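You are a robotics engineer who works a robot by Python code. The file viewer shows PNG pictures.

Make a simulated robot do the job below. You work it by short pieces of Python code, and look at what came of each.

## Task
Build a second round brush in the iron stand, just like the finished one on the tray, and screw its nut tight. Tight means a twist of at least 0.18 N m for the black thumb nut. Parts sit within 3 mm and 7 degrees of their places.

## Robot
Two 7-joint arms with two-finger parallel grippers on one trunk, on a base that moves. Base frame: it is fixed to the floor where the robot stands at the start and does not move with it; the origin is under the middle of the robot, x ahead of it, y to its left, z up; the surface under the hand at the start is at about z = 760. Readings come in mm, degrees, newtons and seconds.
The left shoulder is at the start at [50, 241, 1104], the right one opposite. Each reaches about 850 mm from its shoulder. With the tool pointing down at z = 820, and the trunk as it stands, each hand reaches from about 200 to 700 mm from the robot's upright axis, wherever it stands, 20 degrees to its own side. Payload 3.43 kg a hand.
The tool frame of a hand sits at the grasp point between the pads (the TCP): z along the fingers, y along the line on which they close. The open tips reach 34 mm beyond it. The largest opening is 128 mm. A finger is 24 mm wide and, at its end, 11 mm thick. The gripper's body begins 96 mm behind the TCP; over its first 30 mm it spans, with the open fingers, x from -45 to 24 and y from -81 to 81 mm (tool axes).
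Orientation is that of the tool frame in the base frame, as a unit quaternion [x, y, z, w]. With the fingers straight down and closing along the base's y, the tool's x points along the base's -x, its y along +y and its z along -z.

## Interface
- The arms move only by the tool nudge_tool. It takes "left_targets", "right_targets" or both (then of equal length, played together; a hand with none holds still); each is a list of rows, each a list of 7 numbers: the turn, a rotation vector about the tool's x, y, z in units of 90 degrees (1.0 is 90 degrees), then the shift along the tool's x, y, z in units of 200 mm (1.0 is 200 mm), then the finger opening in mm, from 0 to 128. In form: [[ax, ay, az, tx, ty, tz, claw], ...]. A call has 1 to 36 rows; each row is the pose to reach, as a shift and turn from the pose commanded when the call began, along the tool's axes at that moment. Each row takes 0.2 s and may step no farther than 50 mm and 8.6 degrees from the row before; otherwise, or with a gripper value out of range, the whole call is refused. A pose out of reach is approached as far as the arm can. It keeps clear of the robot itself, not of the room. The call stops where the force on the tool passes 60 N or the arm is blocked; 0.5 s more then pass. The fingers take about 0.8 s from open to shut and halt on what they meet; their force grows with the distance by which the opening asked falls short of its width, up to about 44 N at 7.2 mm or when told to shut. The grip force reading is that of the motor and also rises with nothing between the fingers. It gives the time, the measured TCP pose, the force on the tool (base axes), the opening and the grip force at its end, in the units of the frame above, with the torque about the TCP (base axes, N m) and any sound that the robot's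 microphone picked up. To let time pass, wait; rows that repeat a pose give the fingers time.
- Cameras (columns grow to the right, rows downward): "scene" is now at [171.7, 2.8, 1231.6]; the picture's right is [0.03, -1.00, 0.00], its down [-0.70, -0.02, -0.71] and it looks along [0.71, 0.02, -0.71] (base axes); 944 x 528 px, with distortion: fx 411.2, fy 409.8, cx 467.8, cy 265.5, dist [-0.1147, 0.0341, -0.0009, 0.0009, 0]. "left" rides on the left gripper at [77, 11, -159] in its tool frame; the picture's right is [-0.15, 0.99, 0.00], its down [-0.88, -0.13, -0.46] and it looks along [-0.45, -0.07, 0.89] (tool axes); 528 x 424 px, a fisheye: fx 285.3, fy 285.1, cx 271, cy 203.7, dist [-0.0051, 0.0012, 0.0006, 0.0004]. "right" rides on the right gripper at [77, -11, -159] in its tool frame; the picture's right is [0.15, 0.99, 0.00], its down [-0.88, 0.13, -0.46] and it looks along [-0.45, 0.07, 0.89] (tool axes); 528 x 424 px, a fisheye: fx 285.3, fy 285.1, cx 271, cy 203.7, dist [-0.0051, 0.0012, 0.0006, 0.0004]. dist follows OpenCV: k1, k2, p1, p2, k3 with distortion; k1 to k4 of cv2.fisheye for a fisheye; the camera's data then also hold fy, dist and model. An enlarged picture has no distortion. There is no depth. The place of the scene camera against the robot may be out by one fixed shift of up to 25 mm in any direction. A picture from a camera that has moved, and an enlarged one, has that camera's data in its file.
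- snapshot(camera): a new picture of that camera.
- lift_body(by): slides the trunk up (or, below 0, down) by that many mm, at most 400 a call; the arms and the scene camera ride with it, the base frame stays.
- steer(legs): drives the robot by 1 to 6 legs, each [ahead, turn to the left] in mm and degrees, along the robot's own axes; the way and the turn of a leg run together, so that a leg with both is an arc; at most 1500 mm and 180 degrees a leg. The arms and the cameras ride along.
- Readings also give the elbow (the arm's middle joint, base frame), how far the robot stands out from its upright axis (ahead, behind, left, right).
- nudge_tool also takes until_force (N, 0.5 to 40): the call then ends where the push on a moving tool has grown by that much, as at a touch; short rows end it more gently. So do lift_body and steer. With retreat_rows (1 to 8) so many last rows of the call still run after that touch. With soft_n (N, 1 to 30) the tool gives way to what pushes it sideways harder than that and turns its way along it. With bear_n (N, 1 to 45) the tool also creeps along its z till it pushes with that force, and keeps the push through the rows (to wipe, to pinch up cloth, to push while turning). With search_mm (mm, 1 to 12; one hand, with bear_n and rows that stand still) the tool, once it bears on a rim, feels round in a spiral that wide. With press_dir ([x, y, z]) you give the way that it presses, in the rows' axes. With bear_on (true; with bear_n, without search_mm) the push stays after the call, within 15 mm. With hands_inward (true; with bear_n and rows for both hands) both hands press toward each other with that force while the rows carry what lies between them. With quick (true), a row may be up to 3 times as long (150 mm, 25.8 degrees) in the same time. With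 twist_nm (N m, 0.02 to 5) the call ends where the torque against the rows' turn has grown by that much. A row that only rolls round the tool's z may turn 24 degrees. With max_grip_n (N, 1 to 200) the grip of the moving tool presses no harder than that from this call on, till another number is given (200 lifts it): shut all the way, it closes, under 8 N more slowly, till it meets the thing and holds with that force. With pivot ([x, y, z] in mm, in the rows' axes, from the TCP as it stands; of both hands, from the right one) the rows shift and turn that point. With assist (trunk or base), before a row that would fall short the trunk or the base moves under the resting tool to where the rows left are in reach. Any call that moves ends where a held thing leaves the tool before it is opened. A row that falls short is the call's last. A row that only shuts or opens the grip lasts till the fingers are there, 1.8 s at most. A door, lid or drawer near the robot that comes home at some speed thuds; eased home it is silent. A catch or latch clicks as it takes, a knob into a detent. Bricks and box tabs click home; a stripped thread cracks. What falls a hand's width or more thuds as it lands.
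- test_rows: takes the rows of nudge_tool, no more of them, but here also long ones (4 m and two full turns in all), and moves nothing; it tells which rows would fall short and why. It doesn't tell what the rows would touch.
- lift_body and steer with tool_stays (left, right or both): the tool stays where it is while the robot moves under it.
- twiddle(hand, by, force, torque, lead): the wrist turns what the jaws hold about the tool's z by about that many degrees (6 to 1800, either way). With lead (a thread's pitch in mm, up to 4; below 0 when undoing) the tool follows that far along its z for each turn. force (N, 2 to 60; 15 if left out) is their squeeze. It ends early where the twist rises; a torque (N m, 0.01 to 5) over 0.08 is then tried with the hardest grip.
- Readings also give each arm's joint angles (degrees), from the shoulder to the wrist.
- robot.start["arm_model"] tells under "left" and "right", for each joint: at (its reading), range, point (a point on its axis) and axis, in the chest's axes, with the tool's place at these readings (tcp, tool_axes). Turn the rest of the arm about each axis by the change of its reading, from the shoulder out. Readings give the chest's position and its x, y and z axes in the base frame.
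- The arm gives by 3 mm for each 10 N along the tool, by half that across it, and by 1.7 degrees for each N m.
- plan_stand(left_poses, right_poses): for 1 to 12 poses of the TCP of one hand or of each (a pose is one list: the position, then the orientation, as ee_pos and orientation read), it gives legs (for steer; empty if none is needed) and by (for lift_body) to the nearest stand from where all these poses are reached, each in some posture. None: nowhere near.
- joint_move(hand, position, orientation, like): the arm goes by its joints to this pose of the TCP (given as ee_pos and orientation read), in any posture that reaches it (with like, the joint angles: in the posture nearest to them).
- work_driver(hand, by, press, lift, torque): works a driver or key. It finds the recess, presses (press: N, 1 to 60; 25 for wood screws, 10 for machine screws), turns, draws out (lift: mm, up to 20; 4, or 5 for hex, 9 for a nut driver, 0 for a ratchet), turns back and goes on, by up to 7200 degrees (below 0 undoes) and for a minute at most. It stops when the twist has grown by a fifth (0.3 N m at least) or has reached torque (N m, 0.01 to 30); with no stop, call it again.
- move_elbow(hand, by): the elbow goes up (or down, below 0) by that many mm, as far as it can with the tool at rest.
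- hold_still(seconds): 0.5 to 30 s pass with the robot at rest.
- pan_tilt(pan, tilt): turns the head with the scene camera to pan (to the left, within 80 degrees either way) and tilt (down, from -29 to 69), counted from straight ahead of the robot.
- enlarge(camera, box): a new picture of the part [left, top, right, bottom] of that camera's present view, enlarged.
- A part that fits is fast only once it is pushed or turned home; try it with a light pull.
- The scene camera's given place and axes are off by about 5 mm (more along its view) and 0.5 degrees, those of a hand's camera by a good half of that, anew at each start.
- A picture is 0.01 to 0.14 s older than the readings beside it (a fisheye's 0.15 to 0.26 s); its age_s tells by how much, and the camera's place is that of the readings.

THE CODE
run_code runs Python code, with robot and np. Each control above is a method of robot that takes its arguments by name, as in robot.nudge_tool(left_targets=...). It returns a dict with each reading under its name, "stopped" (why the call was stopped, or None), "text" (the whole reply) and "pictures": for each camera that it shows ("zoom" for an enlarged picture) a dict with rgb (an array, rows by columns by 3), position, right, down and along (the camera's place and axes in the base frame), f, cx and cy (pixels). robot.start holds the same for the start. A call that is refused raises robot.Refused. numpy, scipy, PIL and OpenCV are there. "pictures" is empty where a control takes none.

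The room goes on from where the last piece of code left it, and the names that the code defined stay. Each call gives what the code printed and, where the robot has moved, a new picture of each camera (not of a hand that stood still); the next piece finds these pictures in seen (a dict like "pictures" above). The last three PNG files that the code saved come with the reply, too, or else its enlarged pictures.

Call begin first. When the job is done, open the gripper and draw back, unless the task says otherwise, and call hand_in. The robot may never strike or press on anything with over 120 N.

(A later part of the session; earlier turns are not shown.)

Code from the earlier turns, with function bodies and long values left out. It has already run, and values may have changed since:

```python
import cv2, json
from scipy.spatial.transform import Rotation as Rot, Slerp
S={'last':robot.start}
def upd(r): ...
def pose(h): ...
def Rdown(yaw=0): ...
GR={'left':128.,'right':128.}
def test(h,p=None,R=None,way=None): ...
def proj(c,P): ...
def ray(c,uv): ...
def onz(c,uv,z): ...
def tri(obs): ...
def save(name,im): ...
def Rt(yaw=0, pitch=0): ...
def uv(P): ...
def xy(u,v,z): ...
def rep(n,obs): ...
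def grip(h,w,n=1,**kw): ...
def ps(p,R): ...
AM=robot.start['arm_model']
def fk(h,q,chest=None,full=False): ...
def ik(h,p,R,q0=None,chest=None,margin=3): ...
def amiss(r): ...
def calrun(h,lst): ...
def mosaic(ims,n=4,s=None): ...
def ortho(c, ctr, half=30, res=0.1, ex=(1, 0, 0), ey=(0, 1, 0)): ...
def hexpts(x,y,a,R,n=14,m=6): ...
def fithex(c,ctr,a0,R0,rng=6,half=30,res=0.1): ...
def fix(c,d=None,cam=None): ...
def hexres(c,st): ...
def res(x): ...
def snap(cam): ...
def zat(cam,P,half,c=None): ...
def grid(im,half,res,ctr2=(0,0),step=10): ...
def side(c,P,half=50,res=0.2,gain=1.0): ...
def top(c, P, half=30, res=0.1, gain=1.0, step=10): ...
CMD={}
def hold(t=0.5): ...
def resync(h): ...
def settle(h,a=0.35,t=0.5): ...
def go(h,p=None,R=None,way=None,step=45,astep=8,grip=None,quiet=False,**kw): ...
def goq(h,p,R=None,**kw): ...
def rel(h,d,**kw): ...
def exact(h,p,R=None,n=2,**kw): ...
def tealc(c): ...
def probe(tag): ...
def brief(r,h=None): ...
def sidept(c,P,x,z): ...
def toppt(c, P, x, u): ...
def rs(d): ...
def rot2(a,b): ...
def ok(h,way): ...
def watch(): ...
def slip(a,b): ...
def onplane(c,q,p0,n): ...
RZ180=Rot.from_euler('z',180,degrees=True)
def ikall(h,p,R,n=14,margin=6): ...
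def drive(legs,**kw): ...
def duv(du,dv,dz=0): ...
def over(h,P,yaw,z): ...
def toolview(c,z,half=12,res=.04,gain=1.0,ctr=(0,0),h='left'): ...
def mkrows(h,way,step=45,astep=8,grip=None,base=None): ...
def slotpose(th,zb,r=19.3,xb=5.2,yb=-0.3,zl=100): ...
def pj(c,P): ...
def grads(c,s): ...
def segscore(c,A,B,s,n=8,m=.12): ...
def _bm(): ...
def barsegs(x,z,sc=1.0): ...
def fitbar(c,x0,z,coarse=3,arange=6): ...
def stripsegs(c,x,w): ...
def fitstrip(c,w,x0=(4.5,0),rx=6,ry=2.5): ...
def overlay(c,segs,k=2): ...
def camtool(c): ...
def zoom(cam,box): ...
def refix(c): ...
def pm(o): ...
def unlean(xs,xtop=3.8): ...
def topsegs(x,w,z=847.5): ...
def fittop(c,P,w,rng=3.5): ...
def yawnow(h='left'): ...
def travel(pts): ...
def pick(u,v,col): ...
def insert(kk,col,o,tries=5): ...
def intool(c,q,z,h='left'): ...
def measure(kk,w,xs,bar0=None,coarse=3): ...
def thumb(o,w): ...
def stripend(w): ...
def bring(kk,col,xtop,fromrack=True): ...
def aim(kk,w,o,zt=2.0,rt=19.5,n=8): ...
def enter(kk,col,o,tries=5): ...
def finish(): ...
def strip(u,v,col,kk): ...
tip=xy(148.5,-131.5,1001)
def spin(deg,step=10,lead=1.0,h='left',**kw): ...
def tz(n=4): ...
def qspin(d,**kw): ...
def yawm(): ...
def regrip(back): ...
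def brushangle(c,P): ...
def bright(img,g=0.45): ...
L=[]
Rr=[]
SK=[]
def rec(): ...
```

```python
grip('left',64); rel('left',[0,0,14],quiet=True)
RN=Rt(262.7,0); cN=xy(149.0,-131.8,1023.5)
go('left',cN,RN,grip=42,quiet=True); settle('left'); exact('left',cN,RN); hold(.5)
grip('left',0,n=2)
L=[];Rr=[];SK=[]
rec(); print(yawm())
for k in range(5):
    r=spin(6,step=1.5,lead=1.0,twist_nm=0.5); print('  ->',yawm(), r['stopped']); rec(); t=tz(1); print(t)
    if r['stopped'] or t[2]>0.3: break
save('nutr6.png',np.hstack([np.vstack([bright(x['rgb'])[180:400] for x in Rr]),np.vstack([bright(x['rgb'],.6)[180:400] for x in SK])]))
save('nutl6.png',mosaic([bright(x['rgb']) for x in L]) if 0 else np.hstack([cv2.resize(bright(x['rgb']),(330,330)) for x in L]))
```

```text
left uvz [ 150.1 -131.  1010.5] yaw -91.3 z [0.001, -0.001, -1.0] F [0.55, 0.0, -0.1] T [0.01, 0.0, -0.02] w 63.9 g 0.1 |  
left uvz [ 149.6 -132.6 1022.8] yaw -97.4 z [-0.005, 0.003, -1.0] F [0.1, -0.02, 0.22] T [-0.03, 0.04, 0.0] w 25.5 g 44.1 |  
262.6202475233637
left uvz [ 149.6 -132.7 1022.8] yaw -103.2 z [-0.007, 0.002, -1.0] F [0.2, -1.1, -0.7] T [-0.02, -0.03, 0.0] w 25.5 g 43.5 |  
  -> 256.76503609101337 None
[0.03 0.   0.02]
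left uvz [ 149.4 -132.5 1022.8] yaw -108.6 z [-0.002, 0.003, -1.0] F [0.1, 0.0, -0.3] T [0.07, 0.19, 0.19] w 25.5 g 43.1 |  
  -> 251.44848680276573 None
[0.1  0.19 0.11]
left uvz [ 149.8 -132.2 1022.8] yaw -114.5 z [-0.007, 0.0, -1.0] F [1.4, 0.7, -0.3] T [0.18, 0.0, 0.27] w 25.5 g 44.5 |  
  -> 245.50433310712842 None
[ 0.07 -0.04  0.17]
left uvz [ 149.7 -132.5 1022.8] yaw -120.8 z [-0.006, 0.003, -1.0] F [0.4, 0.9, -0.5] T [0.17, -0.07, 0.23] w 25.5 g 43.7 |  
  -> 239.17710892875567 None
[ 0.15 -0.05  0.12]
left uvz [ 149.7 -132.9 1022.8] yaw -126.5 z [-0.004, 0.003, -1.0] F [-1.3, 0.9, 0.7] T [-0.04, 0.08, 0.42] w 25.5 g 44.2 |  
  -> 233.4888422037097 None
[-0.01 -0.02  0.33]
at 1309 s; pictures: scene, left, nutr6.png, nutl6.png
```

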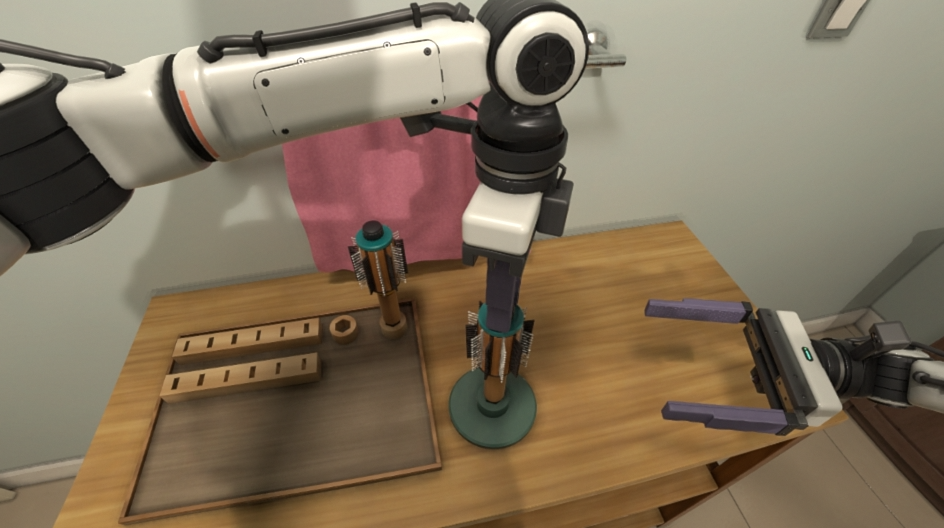

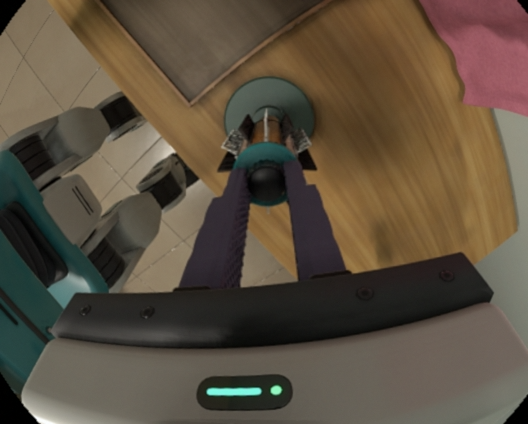

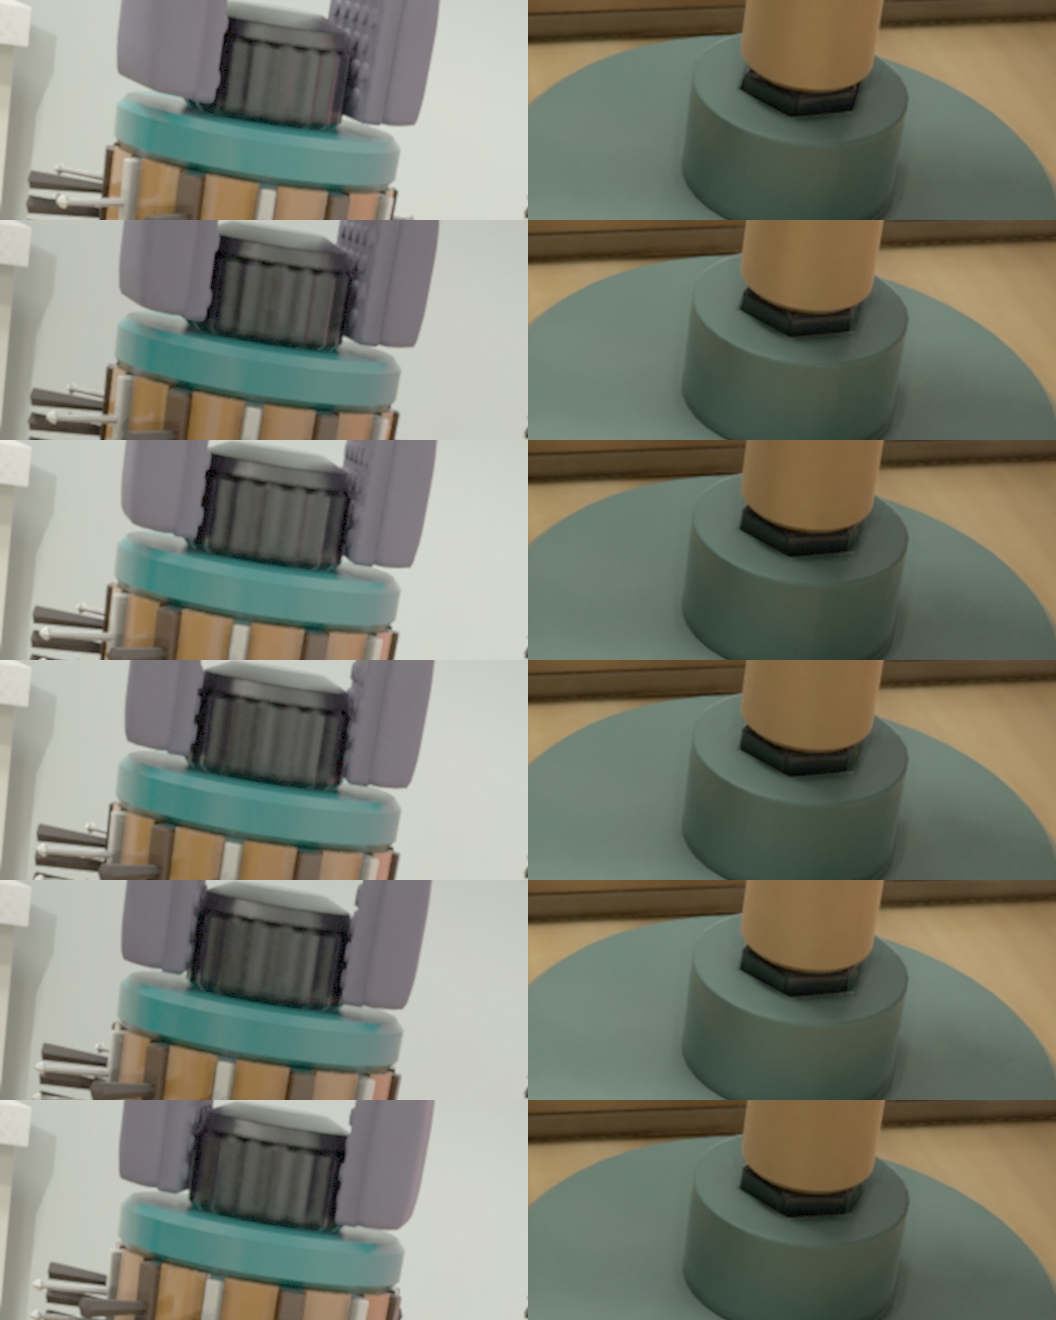

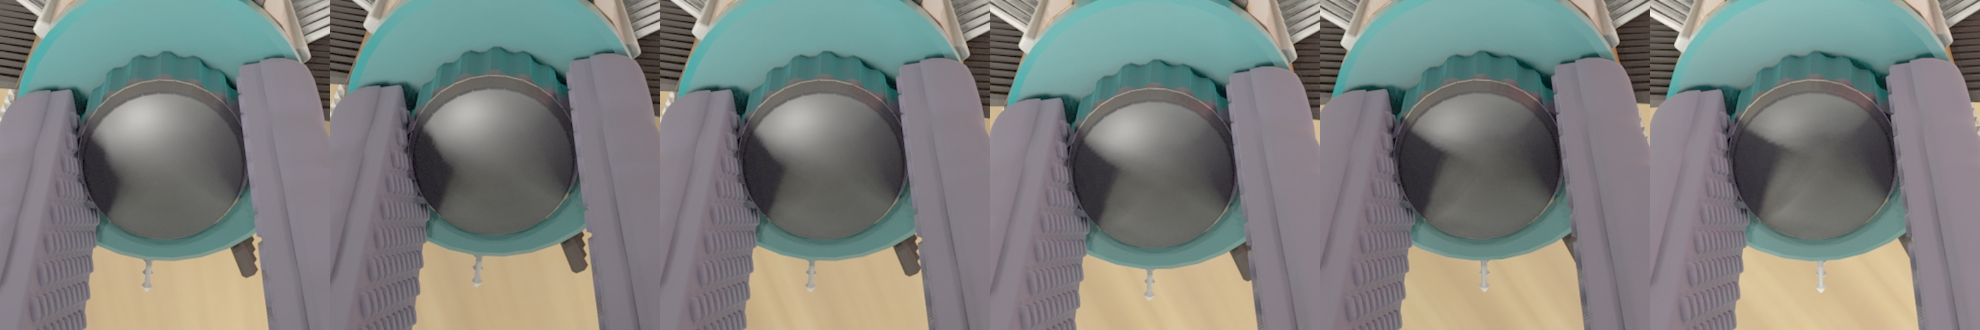

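```python
print(tz(3))
r=spin(2.5,step=.5,lead=0,twist_nm=0.3); print('  ->',yawm(), r['stopped'])
for i in range(4): print(tz(3))
print([l for l in r['text'].split('\n') if 'sound' in l.lower() or 'heard' in l.lower()])
```

```text
[ 0.03 -0.    0.36]
left uvz [ 149.4 -133.1 1022.8] yaw -128.9 z [-0.003, 0.005, -1.0] F [0.6, -0.4, 0.0] T [0.04, -0.04, 0.34] w 25.5 g 43.5 |  
  -> 231.0798670881491 None
[0.01 0.01 0.37]
[ 0.   -0.01  0.38]
[0.01 0.01 0.37]
[ 0.02 -0.    0.38]
[]
at 1318 s; pictures: scene
```

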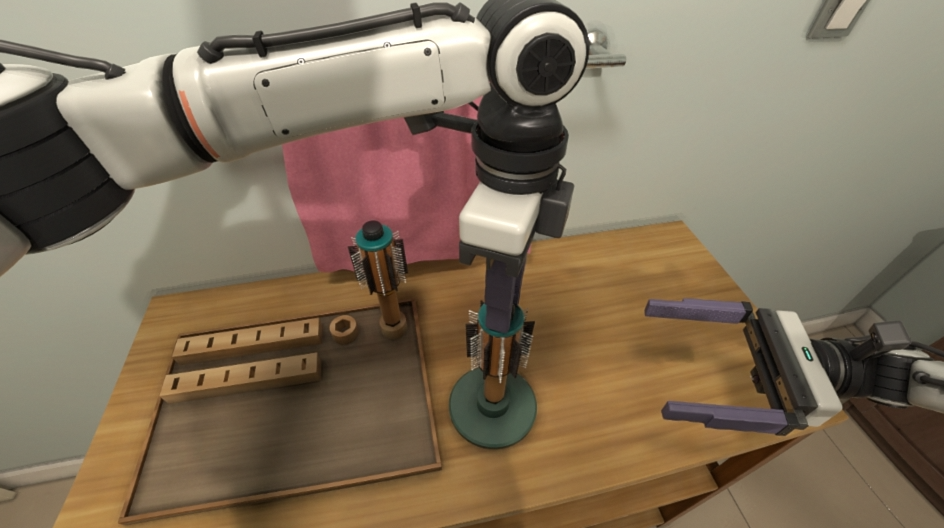

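```python
grip('left',42); rel('left',[0,0,45],quiet=True); hold(.6)
vr=zat('right',np.r_[tip[:2],800],32); vs=zat('scene',np.r_[tip[:2],800],40)
nut_ref=zat('right',np.r_[tip[:2],990],28)
o1=ortho(vr,np.r_[tip[:2],799],28,.1); o2=ortho(vs,np.r_[tip[:2],799],28,.1)
save('sock7.png',np.hstack([bright(o1,.6),bright(o2,.6)]))
p,R=over('left',tip,187,1070)
if ok('left',[(p,R)]):
    go('left',p,R); hold(1)
    v=zat('left',np.r_[tip[:2],975],50)
    save('ortho7.png',bright(ortho(v,np.r_[tip[:2],972],48,.15),.7))
save('cmp7.png',np.hstack([zat('right',np.r_[tip[:2],935],85)['rgb'],zat('right',xy(320,0,932),85)['rgb']]))
```

```text
left uvz [ 149.3 -133.1 1022.7] yaw -129.7 z [-0.003, 0.005, -1.0] F [-0.16, -0.18, 0.08] T [-0.01, -0.02, 0.01] w 41.8 g 0.2 |  
left uvz [  70.9 -138.8 1070.4] yaw -172.9 z [-0.002, 0.004, -1.0] F [-0.7, 0.5, -0.2] T [0.0, 0.03, 0.02] w 41.8 g 0.0 |
at 1323 s; pictures: scene, left, sock7.png, ortho7.png, cmp7.png
```

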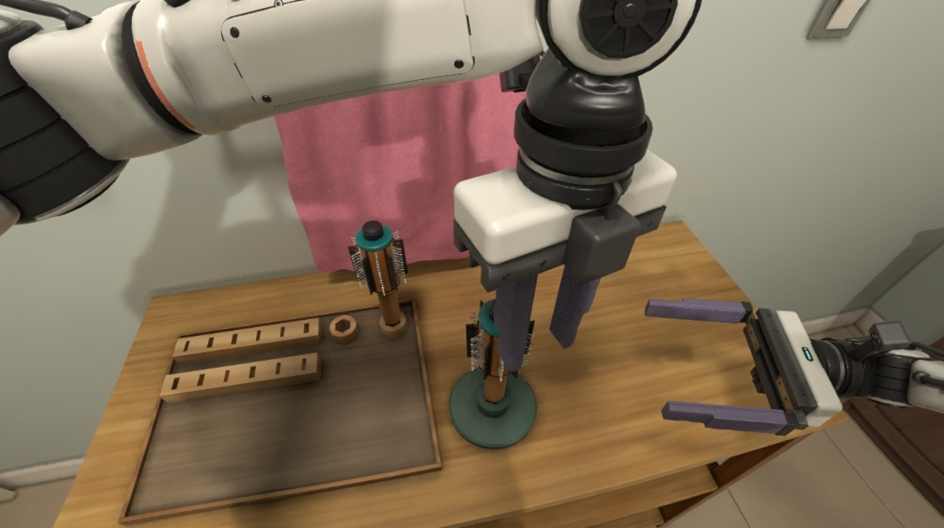

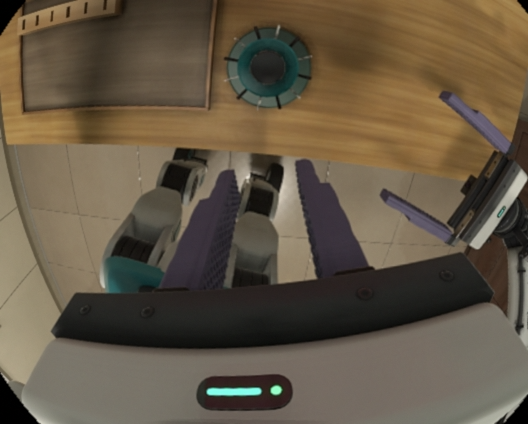

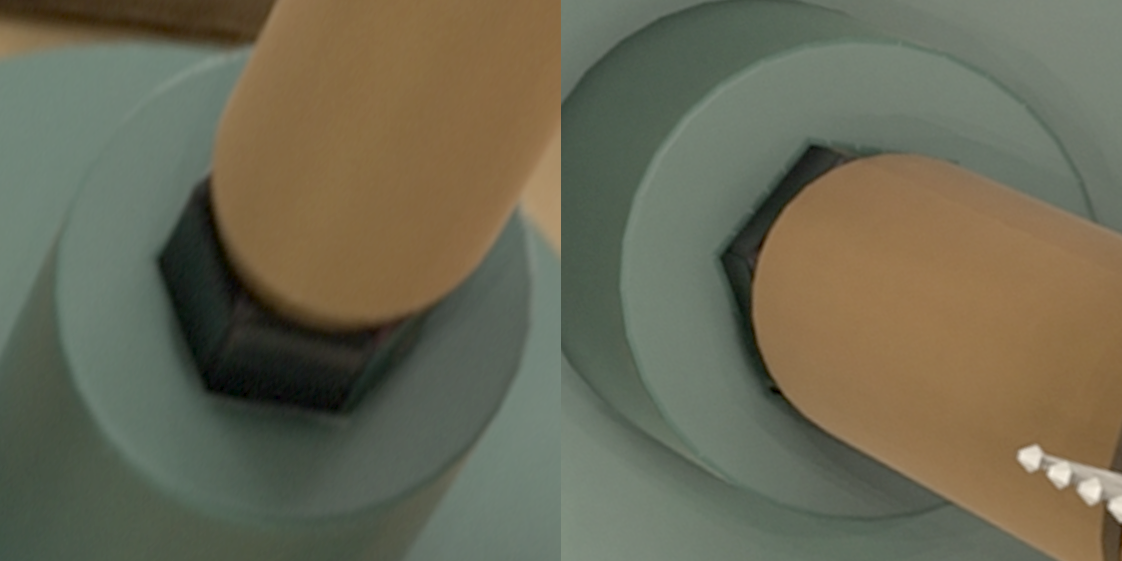

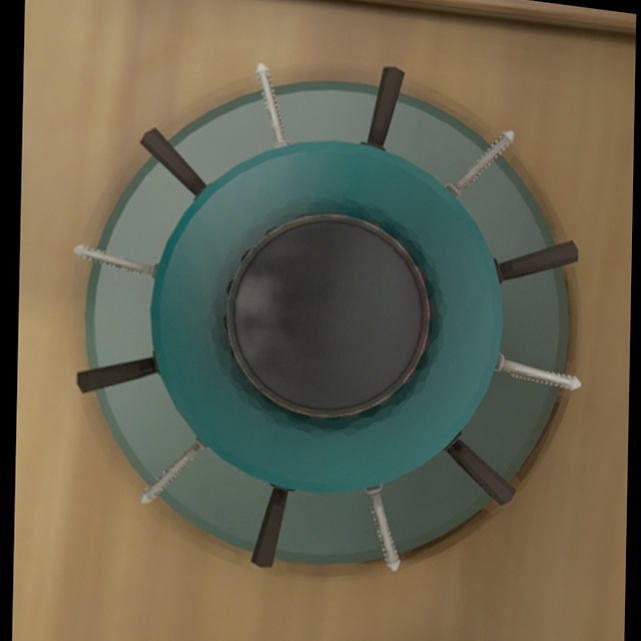

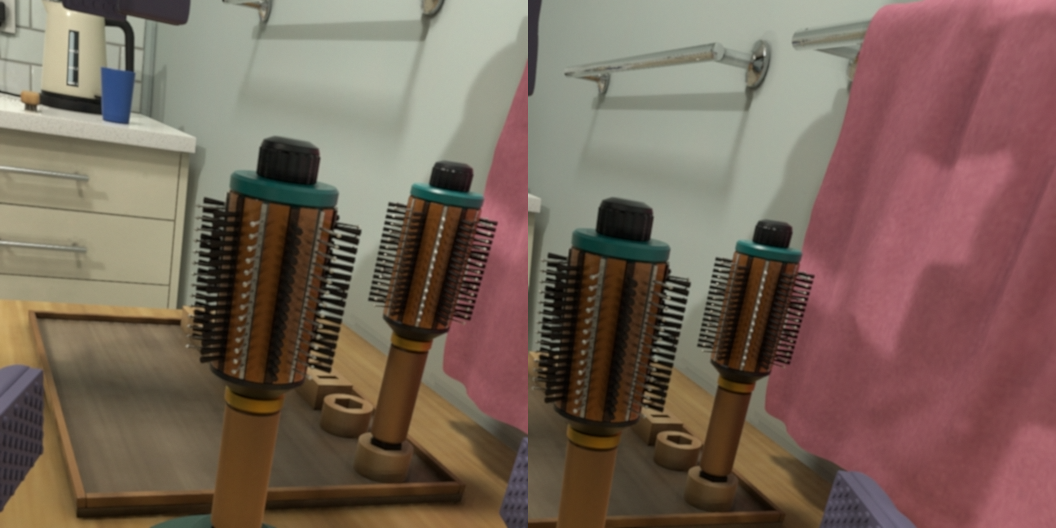

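```python
r=hold(); print(r['text'])
```

```text
t: 1323.7
left_ee_pos: [432.0, -192.7, 1070.5]
left_orientation: [0.998, 0.063, -0.001, -0.001]
left_force: [-0.1, -0.2, 0.8]
left_mean force: [0.06, -0.14, 0.11]
left_ft_torque: [-0.02, 0.0, 0.0]
left_width: 41.8
left_grip_force: 0.1
left_joint angles: [94.2, 2.0, -81.0, 92.5, 94.8, -99.0, -62.9]
left_elbow: [514.6, 92.9, 1257.2]
right_ee_pos: [416.7, -390.1, 939.1]
right_orientation: [0.612, 0.376, 0.594, -0.362]
right_force: [-0.6, -0.1, 0.0]
right_mean force: [0.22, -0.01, 0.06]
right_ft_torque: [-0.02, -0.03, 0.01]
right_width: 127.5
right_grip_force: 0.0
right_joint angles: [55.1, 66.1, -97.5, 75.4, 7.3, 73.6, -133.3]
right_elbow: [88.1, -553.2, 1149.4]
trunk travel left (down, up): [-404.0, -3.0]
robot x, y, heading: [102.9, -15.9, -18.8]
stands out: [501.0, 280.0, 296.0, 575.0]
chest position: [99.5, -11.4, 1233.1]
chest axes: [[0.9464, -0.3231, 0.0], [0.3231, 0.9464, 0.0], [0.0, 0.0, 1.0]]
head pan, tilt: [0.1, 45.0]
stops so far: 1
at 1324 s; pictures: scene
```

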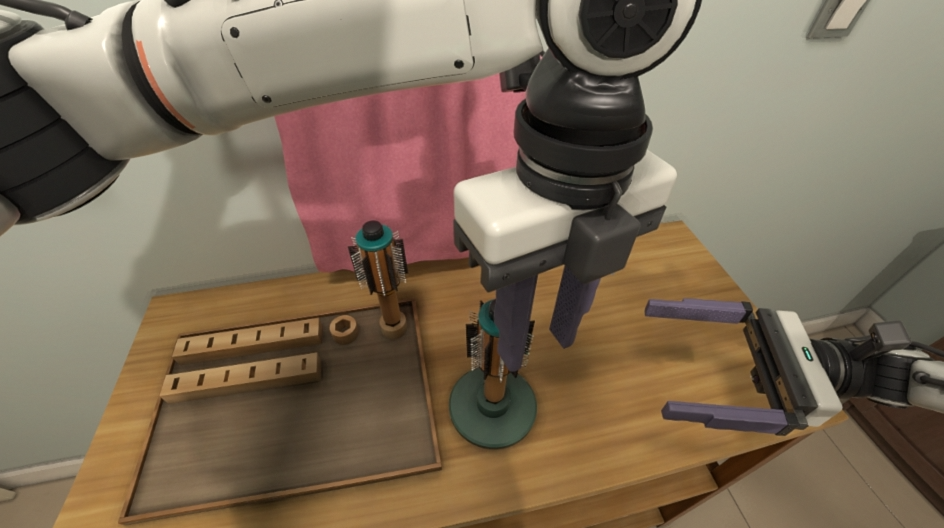

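```python
ch0=(np.array(r['chest position']),np.array(r['chest axes']).T)
A0=np.array([510.0,-195.5,0]); B0=xy(375,-302,0); print(B0)
def gpose(C,yaw,pitch,up,d=17,z=806):
    R=Rt(yaw,pitch)*(RZ180 if up else Rot.identity())
    return np.r_[C[:2]-d*np.array([np.cos(np.radians(yaw)),np.sin(np.radians(yaw))]),z],R
rg=np.array(AM['right']['range'])
def marg(q): return np.min(np.minimum(q-rg[:,0],rg[:,1]-q))
qc=np.array(r['right_joint angles'])
for up in (1,0):
  for dz in (0,-100,-200):
    ch=(ch0[0]+[0,0,dz],ch0[1])
    for yaw in (-20,0,20,40):
        out=[]
        for C,y in ((A0,yaw),(B0,yaw+24)):
            p,R=gpose(C,y,56,up)
            best=None
            for q0 in ([qc] if up else [qc+[0,0,0,0,0,0,180]])+[np.array([30,30,-60,80,0,80,-120 if up else 60.])]:
                for mg in (15,8,3):
                    q,e=ik('right',p,R,q0,chest=ch,margin=mg)
                    if e<1: break
                if best is None or (e<1 and (best[1]>=1 or marg(q)>marg(best[0]))): best=(q,e)
            out.append((np.round(best[0]).astype(int).tolist(),round(best[1],1)))
        print(up,dz,yaw,out)
```

```text
[ 713.56 -391.88    0.  ]
1 0 -20 [([4, 13, -59, 105, -40, -70, -111], np.float64(0.0)), ([57, 30, -89, 61, 16, -13, -119], np.float64(0.0))]
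1 0 0 [([-1, 23, -49, 111, -24, -49, -133], np.float64(0.0)), ([51, 26, -67, 43, -59, 27, -71], np.float64(0.0))]
1 0 20 [([20, 41, -68, 110, -5, -33, -131], np.float64(0.0)), ([62, 13, -93, 8, -18, 54, -105], np.float64(19.9))]
1 0 40 [([51, 47, -98, 103, 6, -9, -129], np.float64(0.0)), ([64, 13, -87, 8, -32, 62, -111], np.float64(62.8))]
1 -100 -20 [([24, 19, -72, 120, -25, -94, -109], np.float64(0.0)), ([73, 38, -100, 78, 28, -21, -118], np.float64(0.0))]
1 -100 0 [([12, 28, -56, 127, -14, -69, -132], np.float64(0.0)), ([58, 37, -70, 64, -80, 29, -40], np.float64(0.0))]
1 -100 20 [([34, 48, -72, 126, 6, -47, -130], np.float64(0.0)), ([67, 25, -76, 29, -45, 55, -86], np.float64(0.0))]
1 -100 40 [([71, 53, -108, 118, 19, -16, -130], np.float64(0.0)), ([72, 15, -84, 8, -37, 72, -104], np.float64(38.5))]
1 -200 -20 [([3, -8, -46, 131, -40, -91, -152], np.float64(0.0)), ([84, 43, -98, 88, 46, -30, -131], np.float64(0.0))]
1 -200 0 [([35, 30, -63, 138, 2, -89, -124], np.float64(0.0)), ([69, 43, -73, 74, -86, 35, -24], np.float64(0.0))]
1 -200 20 [([72, 52, -94, 137, 19, -54, -113], np.float64(0.0)), ([76, 34, -80, 47, -48, 54, -71], np.float64(0.0))]
1 -200 40 [([31, 48, -42, 128, -121, 52, 0], np.float64(0.0)), ([81, 15, -81, 8, -41, 81, -97], np.float64(23.9))]
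0 0 -20 [([15, 18, -71, 105, -34, -77, 78], np.float64(0.0)), ([57, 30, -89, 61, 16, -13, 61], np.float64(0.0))]
0 0 0 [([-1, 23, -49, 111, -24, -49, 47], np.float64(0.0)), ([51, 26, -68, 43, -58, 27, 108], np.float64(0.0))]
0 0 20 [([20, 41, -68, 110, -5, -33, 49], np.float64(0.0)), ([62, 13, -96, 8, -15, 54, 75], np.float64(19.9))]
0 0 40 [([51, 47, -98, 103, 6, -9, 51], np.float64(0.0)), ([64, 13, -87, 8, -31, 62, 69], np.float64(62.8))]
0 -100 -20 [([-4, 2, -47, 120, -40, -75, 43], np.float64(0.0)), ([65, 39, -88, 78, 33, -24, 48], np.float64(0.0))]
0 -100 0 [([11, 27, -55, 127, -14, -69, 47], np.float64(0.0)), ([63, 38, -79, 64, -72, 25, 138], np.float64(0.0))]
0 -100 20 [([33, 48, -72, 126, 7, -47, 50], np.float64(0.0)), ([67, 25, -75, 29, -45, 56, 94], np.float64(0.0))]
0 -100 40 [([71, 53, -108, 118, 19, -16, 50], np.float64(0.0)), ([72, 15, -85, 8, -36, 72, 76], np.float64(38.4))]
0 -200 -20 [([-1, -11, -44, 131, -42, -88, 24], np.float64(0.0)), ([74, 43, -84, 88, 47, -35, 40], np.float64(0.0))]
0 -200 0 [([34, 30, -62, 138, 1, -89, 55], np.float64(0.0)), ([96, 41, -118, 74, -37, 16, 133], np.float64(0.0))]
0 -200 20 [([51, 50, -72, 137, 23, -58, 52], np.float64(0.0)), ([78, 34, -84, 47, -45, 53, 108], np.float64(0.0))]
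0 -200 40 [([100, 54, -122, 128, 34, -18, 53], np.float64(0.0)), ([81, 15, -82, 8, -41, 81, 83], np.float64(23.9))]
at 1324 s; pictures: none, as the robot has not moved
```

```python
pL=xy(50,170,1080); RL=Rt(215,0)
if ok('left',[(pL,RL)]): go('left',pL,RL,step=35)
print(hold()['left_joint angles'])
YA=-10; PT=56
pA,RA=gpose(A0,YA,PT,1)
dA=np.array([np.cos(np.radians(YA)),np.sin(np.radians(YA)),0])
pre=pA-dA*95+[0,0,45]
print(uv(pre),uv(pA))
w1=(xy(10,-300,920),Rt(35,70)*RZ180); 
way=[w1,(pre,RA),(pA+[0,0,10],RA),(pA,RA)]
GR['right']=100
print(ok('right',way))
pB,RBB=gpose(B0,YA+24,PT,1)
print(ok('right',way+[(pA+[0,0,15],RA),(pB+[0,0,15],RBB),(pB,RBB)]))
```

```text
left uvz [  49.1  169.8 1080.5] yaw -145.1 z [0.001, -0.002, -1.0] F [-0.1, 0.3, -0.1] T [0.01, -0.03, 0.03] w 41.8 g 0.0 |  
[92.4, 64.2, -71.1, 138.7, 106.8, -103.0, -49.7]
[  37.18 -126.03  851.  ] [ 132.05 -131.    806.  ]
right hand would fall short: row 7, 8, 9, 10 (row 7: the arm would meet the robot's body; short by 44.0 mm and 11.0 degrees; another posture of the arm reaches the last pose; with assist the robot looks for a place from which the rows are in reach)
False
right hand would fall short: row 7, 8, 9, 10, 11 (row 7: the arm would meet the robot's body; short by 44.0 mm and 11.0 degrees; another posture of the arm reaches the last pose; with assist the robot looks for a place from which the rows are in reach)
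False
at 1326 s; pictures: scene, left
```

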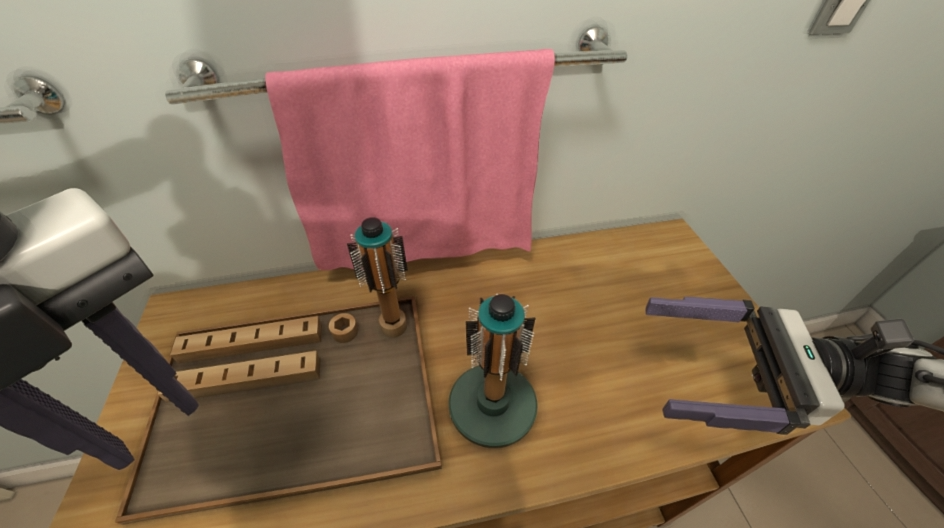

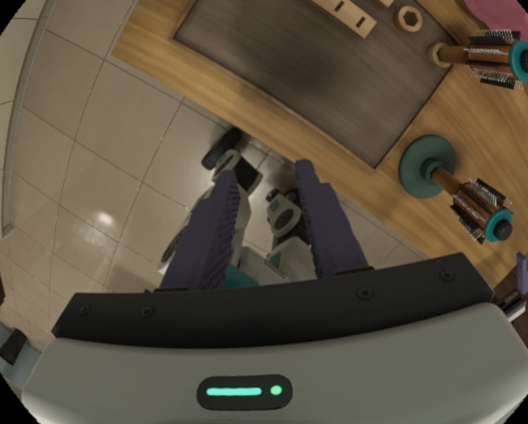

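```python
for YA in (0,8,15,22,30):
    pA,RA=gpose(A0,YA,PT,1); dA=np.array([np.cos(np.radians(YA)),np.sin(np.radians(YA)),0]); pre=pA-dA*65+[0,0,30]
    w1=(xy(50,-290,900),Rt(40,65)*RZ180)
    way=[w1,(pre,RA),(pA+[0,0,10],RA),(pA,RA)]
    print(YA, ok('right',way))
    for dy in (24,):
        pB,RBB=gpose(B0,YA+dy,PT,1)
        print('   ',ok('right',way+[(pA+[0,0,15],RA),(pB+[0,0,15],RBB),(pB,RBB)]))
```

```text
0 True
    True
8 True
    True
15 True
right hand would fall short: row 16 (row 16: the arm is stretched; short by 14.0 mm and 0.0 degrees; the last pose is in reach with the trunk moved by -150.0 mm; with assist the robot looks for a place from which the rows are in reach)
    False
22 True
right hand would fall short: row 15, 16 (row 15: the arm is stretched; short by 22.0 mm and 2.0 degrees; the last pose is in reach with the trunk moved by -100.0 mm; with assist the robot looks for a place from which the rows are in reach)
    False
30 True
right hand would fall short: row 15, 16 (row 15: the arm is stretched; short by 46.0 mm and 3.0 degrees; the last pose is in reach with the trunk moved by -200.0 mm; with assist the robot looks for a place from which the rows are in reach)
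    False
at 1326 s; pictures: scene
```

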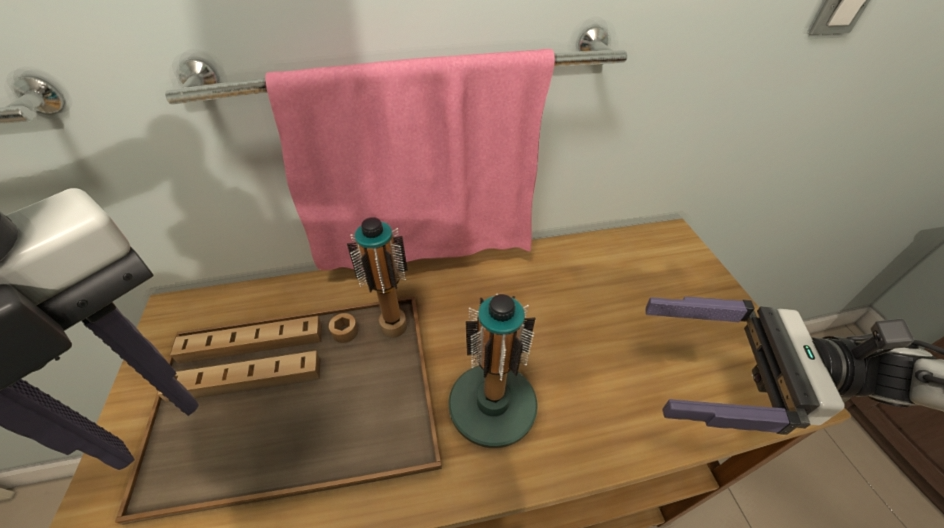

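```python
YA=4
pA,RA=gpose(A0,YA,PT,1); dA=np.array([np.cos(np.radians(YA)),np.sin(np.radians(YA)),0]); pre=pA-dA*65+[0,0,30]
way=[w1,(pre,RA)]
GR['right']=80
if ok('right',way):
    go('right',way=way,step=30,astep=6,grip=80); hold(.6)
    print(S['last']['right_joint angles'])
    c=snap('right')
    save('top_stand.png',top(zat('right',np.r_[A0[:2],790],75),np.r_[A0[:2],799],50,.16,1.4))
```

```text
right uvz [  68.6 -147.5  836.1] yaw -175.8 z [0.825, 0.063, -0.561] F [0.3, -0.2, -0.1] T [0.01, -0.05, 0.01] w 79.8 g 0.0 |  
[-18.0, 24.4, -37.7, 126.9, -17.3, -46.3, -150.1]
at 1330 s; pictures: scene, right, top_stand.png
```

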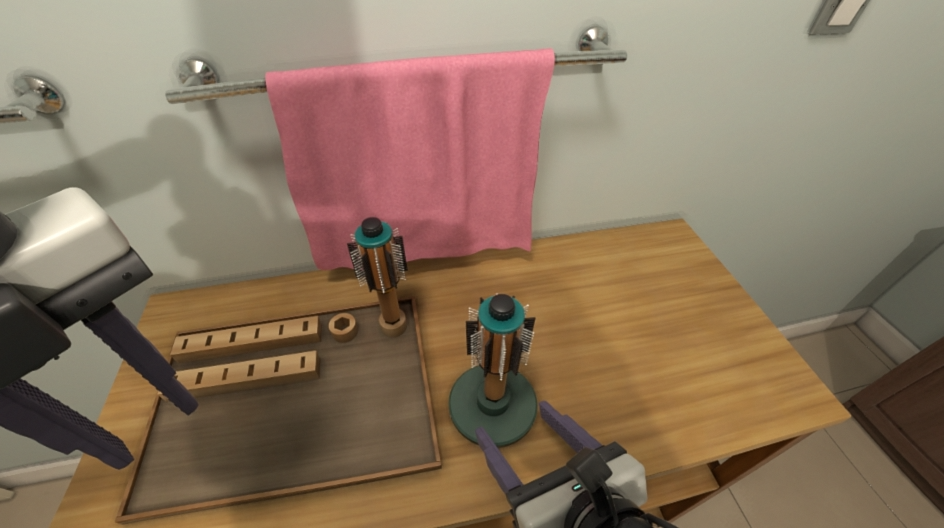

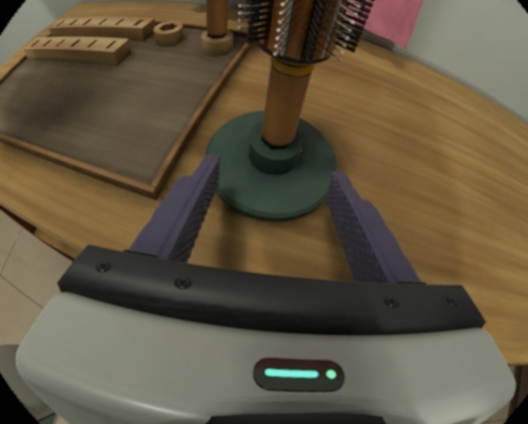

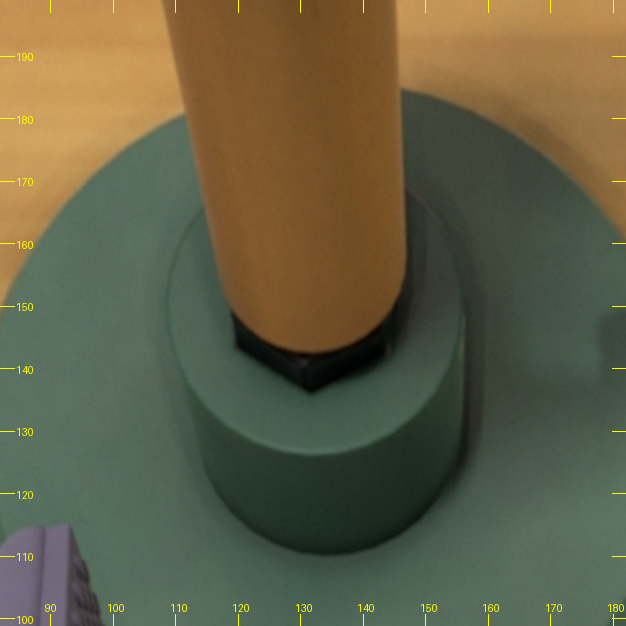

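```python
A0=xy(150,-132.5,0)
pA,RA=gpose(A0,YA,PT,1)
go('right',pA+[0,0,12],RA,step=8,until_force=5); settle('right')
exact('right',pA+[0,0,6],RA,until_force=5); hold(.6)
c=snap('right')
save('grasp_side.png',zat('left',np.r_[A0[:2]-[20,0],880],150)['rgb'])
save('grasp_side2.png',zat('left',np.r_[A0[:2],790],55)['rgb'])
```

```text
right uvz [ 132.6 -135.4  819.9] yaw -176.0 z [0.825, 0.06, -0.561] F [-0.7, -0.1, 1.0] T [0.0, 0.01, 0.0] w 79.8 g 0.1 |
at 1336 s; pictures: scene, right, grasp_side.png, grasp_side2.png
```

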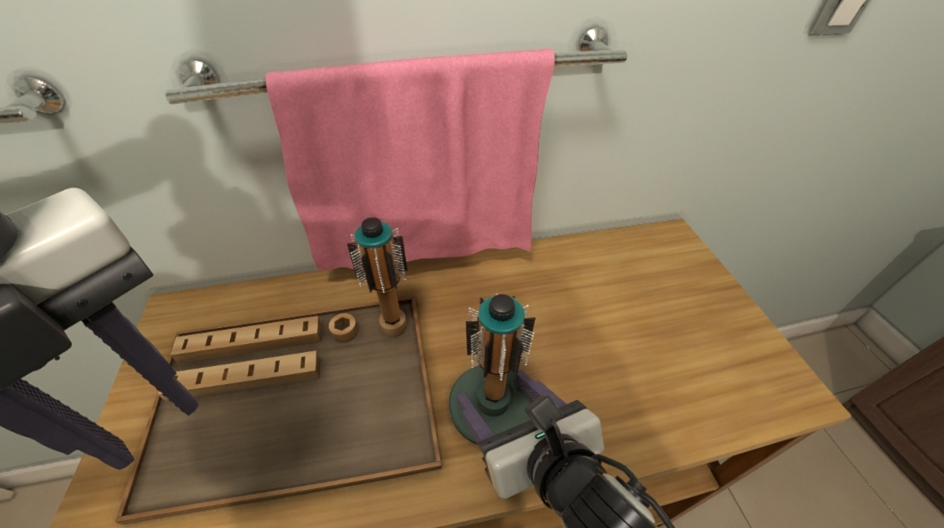

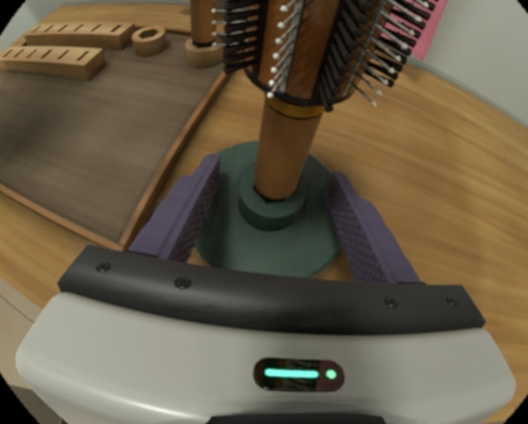

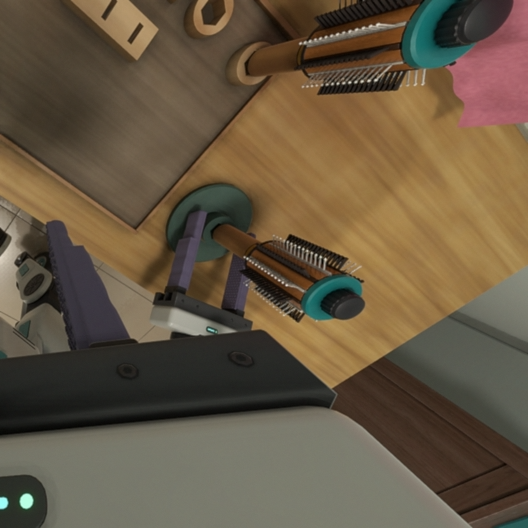

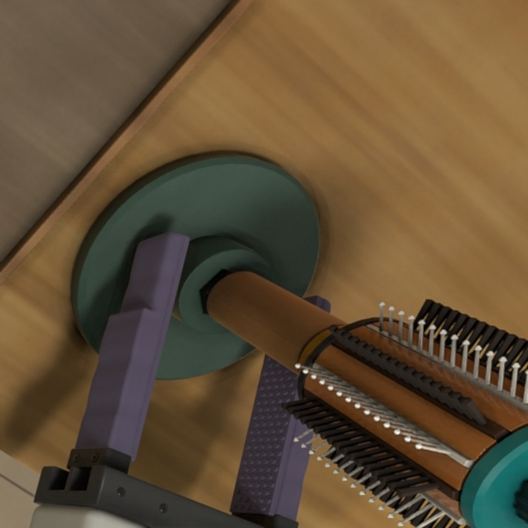

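```python
r=rel('right',[0,0,-13],step=1,until_force=3)
hold(.5); print(pose('right')[0], r['stopped'])
zc=pose('right')[0][2]
if r['stopped']:
    exact('right',np.r_[pA[:2],zc+2.0],RA); hold(.5)
print(pose('right')[0], pA, hold(1)['right_mean force'])
```

```text
right uvz [ 133.  -135.4  804.2] yaw -175.7 z [0.83, 0.061, -0.554] F [-0.6, 0.2, 0.5] T [0.02, -0.04, -0.02] w 79.8 g 0.0 | stopped in row 12 (right hand): the force on the tool changed by as much as was asked 
[ 494.4 -199.3  804. ] stopped in row 12 (right hand): the force on the tool changed by as much as was asked; the commanded pose now lies on the row's line, as far along as the tool got
[ 493.4 -197.8  805.3] [ 493.94 -197.41  806.  ] [-0.11, -0.05, -0.2]
at 1343 s; pictures: scene, right
```

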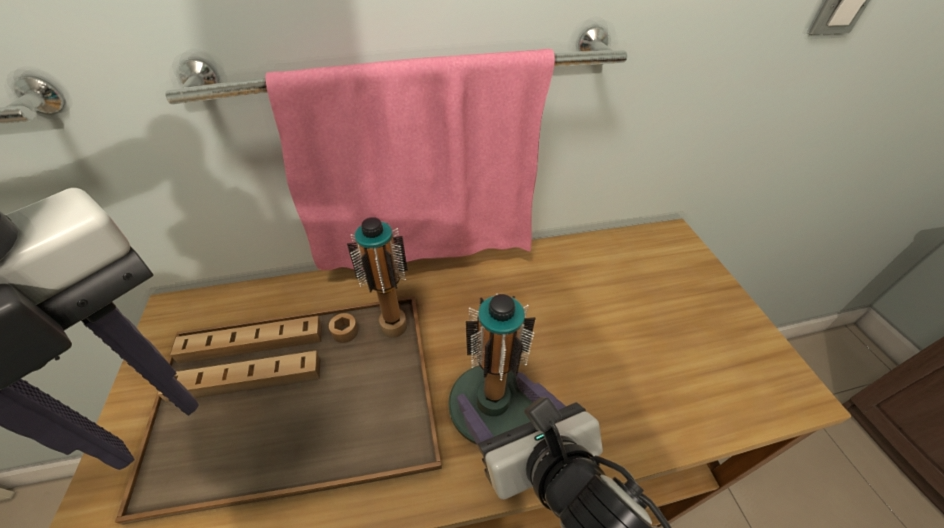

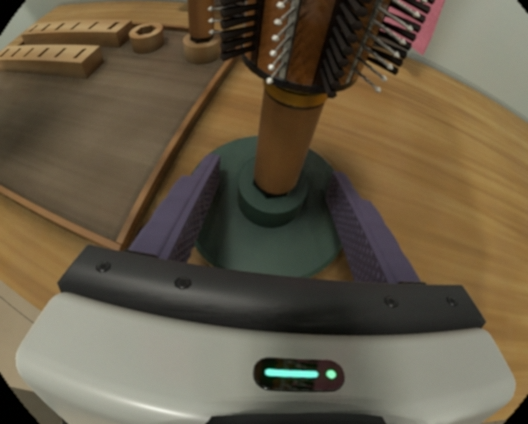

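```python
grip('right',54,n=2); grip('right',0,n=3,max_grip_n=200); hold(.6)
g0=snap('right'); pA0=pose('right'); print(pA0[0], hold(1)['right_mean force'])
r=rel('right',[0,0,14],step=1.5); r=hold(1); print(r['right_mean force'],r['right_ft_torque'],r['right_width'],pose('right')[0])
g1=snap('right')
save('lift_cmp.png',np.hstack([g0['rgb'],g1['rgb']]))
```

```text
right uvz [ 132.9 -136.1  805.4] yaw -176.3 z [0.823, 0.051, -0.565] F [-0.08, -0.01, 0.24] T [-0.01, 0.02, -0.01] w 53.8 g 0.1 |  
right uvz [ 133.4 -136.   806.3] yaw -176.2 z [0.823, 0.054, -0.565] F [-0.59, 2.0, 0.12] T [-0.02, 0.0, -0.07] w 47.3 g 43.9 |  
[ 494.  -197.7  806.3] [-1.15, 2.64, -0.4]
right uvz [ 134.4 -134.9  814.8] yaw -176.1 z [0.818, 0.053, -0.573] F [1.0, -1.0, -18.4] T [0.01, 0.25, 0.01] w 43.0 g 44.3 |  
[0.21, 0.09, -17.1] [-0.04, 0.28, 0.03] 43.0 [ 495.2 -197.   815. ]
at 1350 s; pictures: scene, right, lift_cmp.png
```

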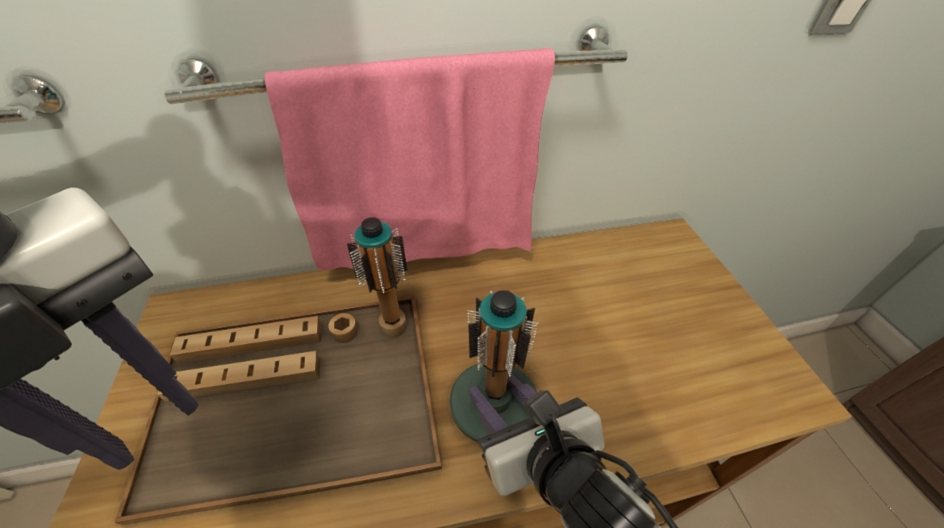

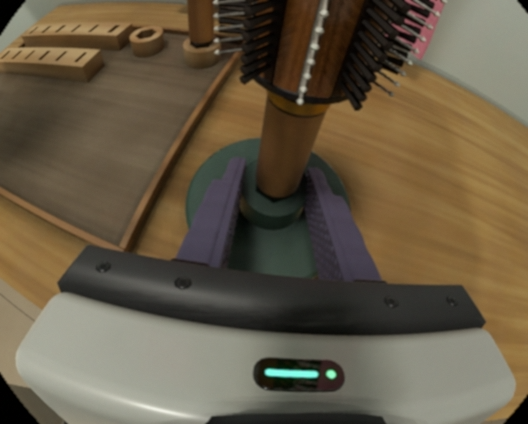

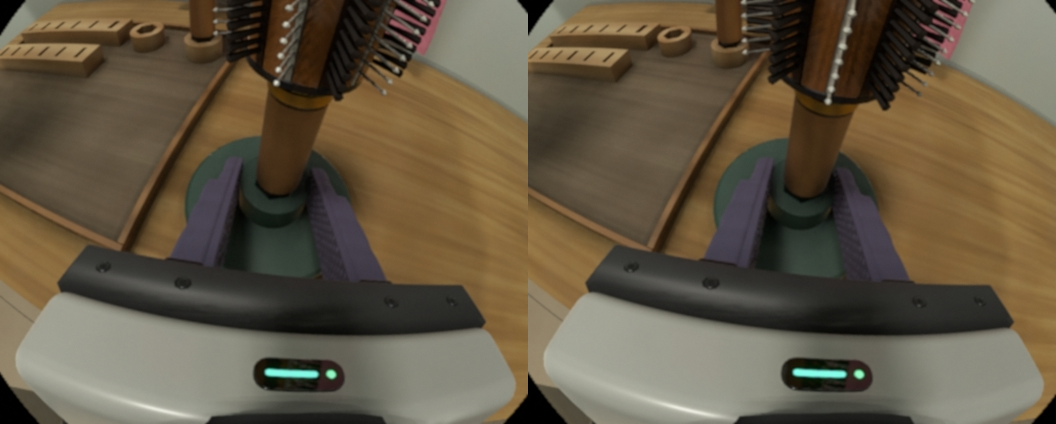

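```python
pc,Rc=pose('right'); ax0=pc+17*dA
vs=zat('right',np.r_[ax0[:2],808],40)
save('sock8.png',bright(ortho(vs,np.r_[ax0[:2],808],30,.1),.6))
Bm=xy(330,-302,0); YB=YA+12.7
pM,RM=gpose(Bm,YB,PT,1,z=CMD['right'][0][2]+4)
way=[(CMD['right'][0]+[0,0,4],RA),(pM,RM)]
print(ok('right',way))
sc=snap('scene'); lc=snap('left')
z1=zoom('scene',[470,180,590,280]); save('tw1.png',z1['rgb'])
z2=zat('left',xy(430,-310,850),110); save('tw2.png',z2['rgb'])
```

```text
True
at 1350 s; pictures: scene, sock8.png, tw1.png, tw2.png
```

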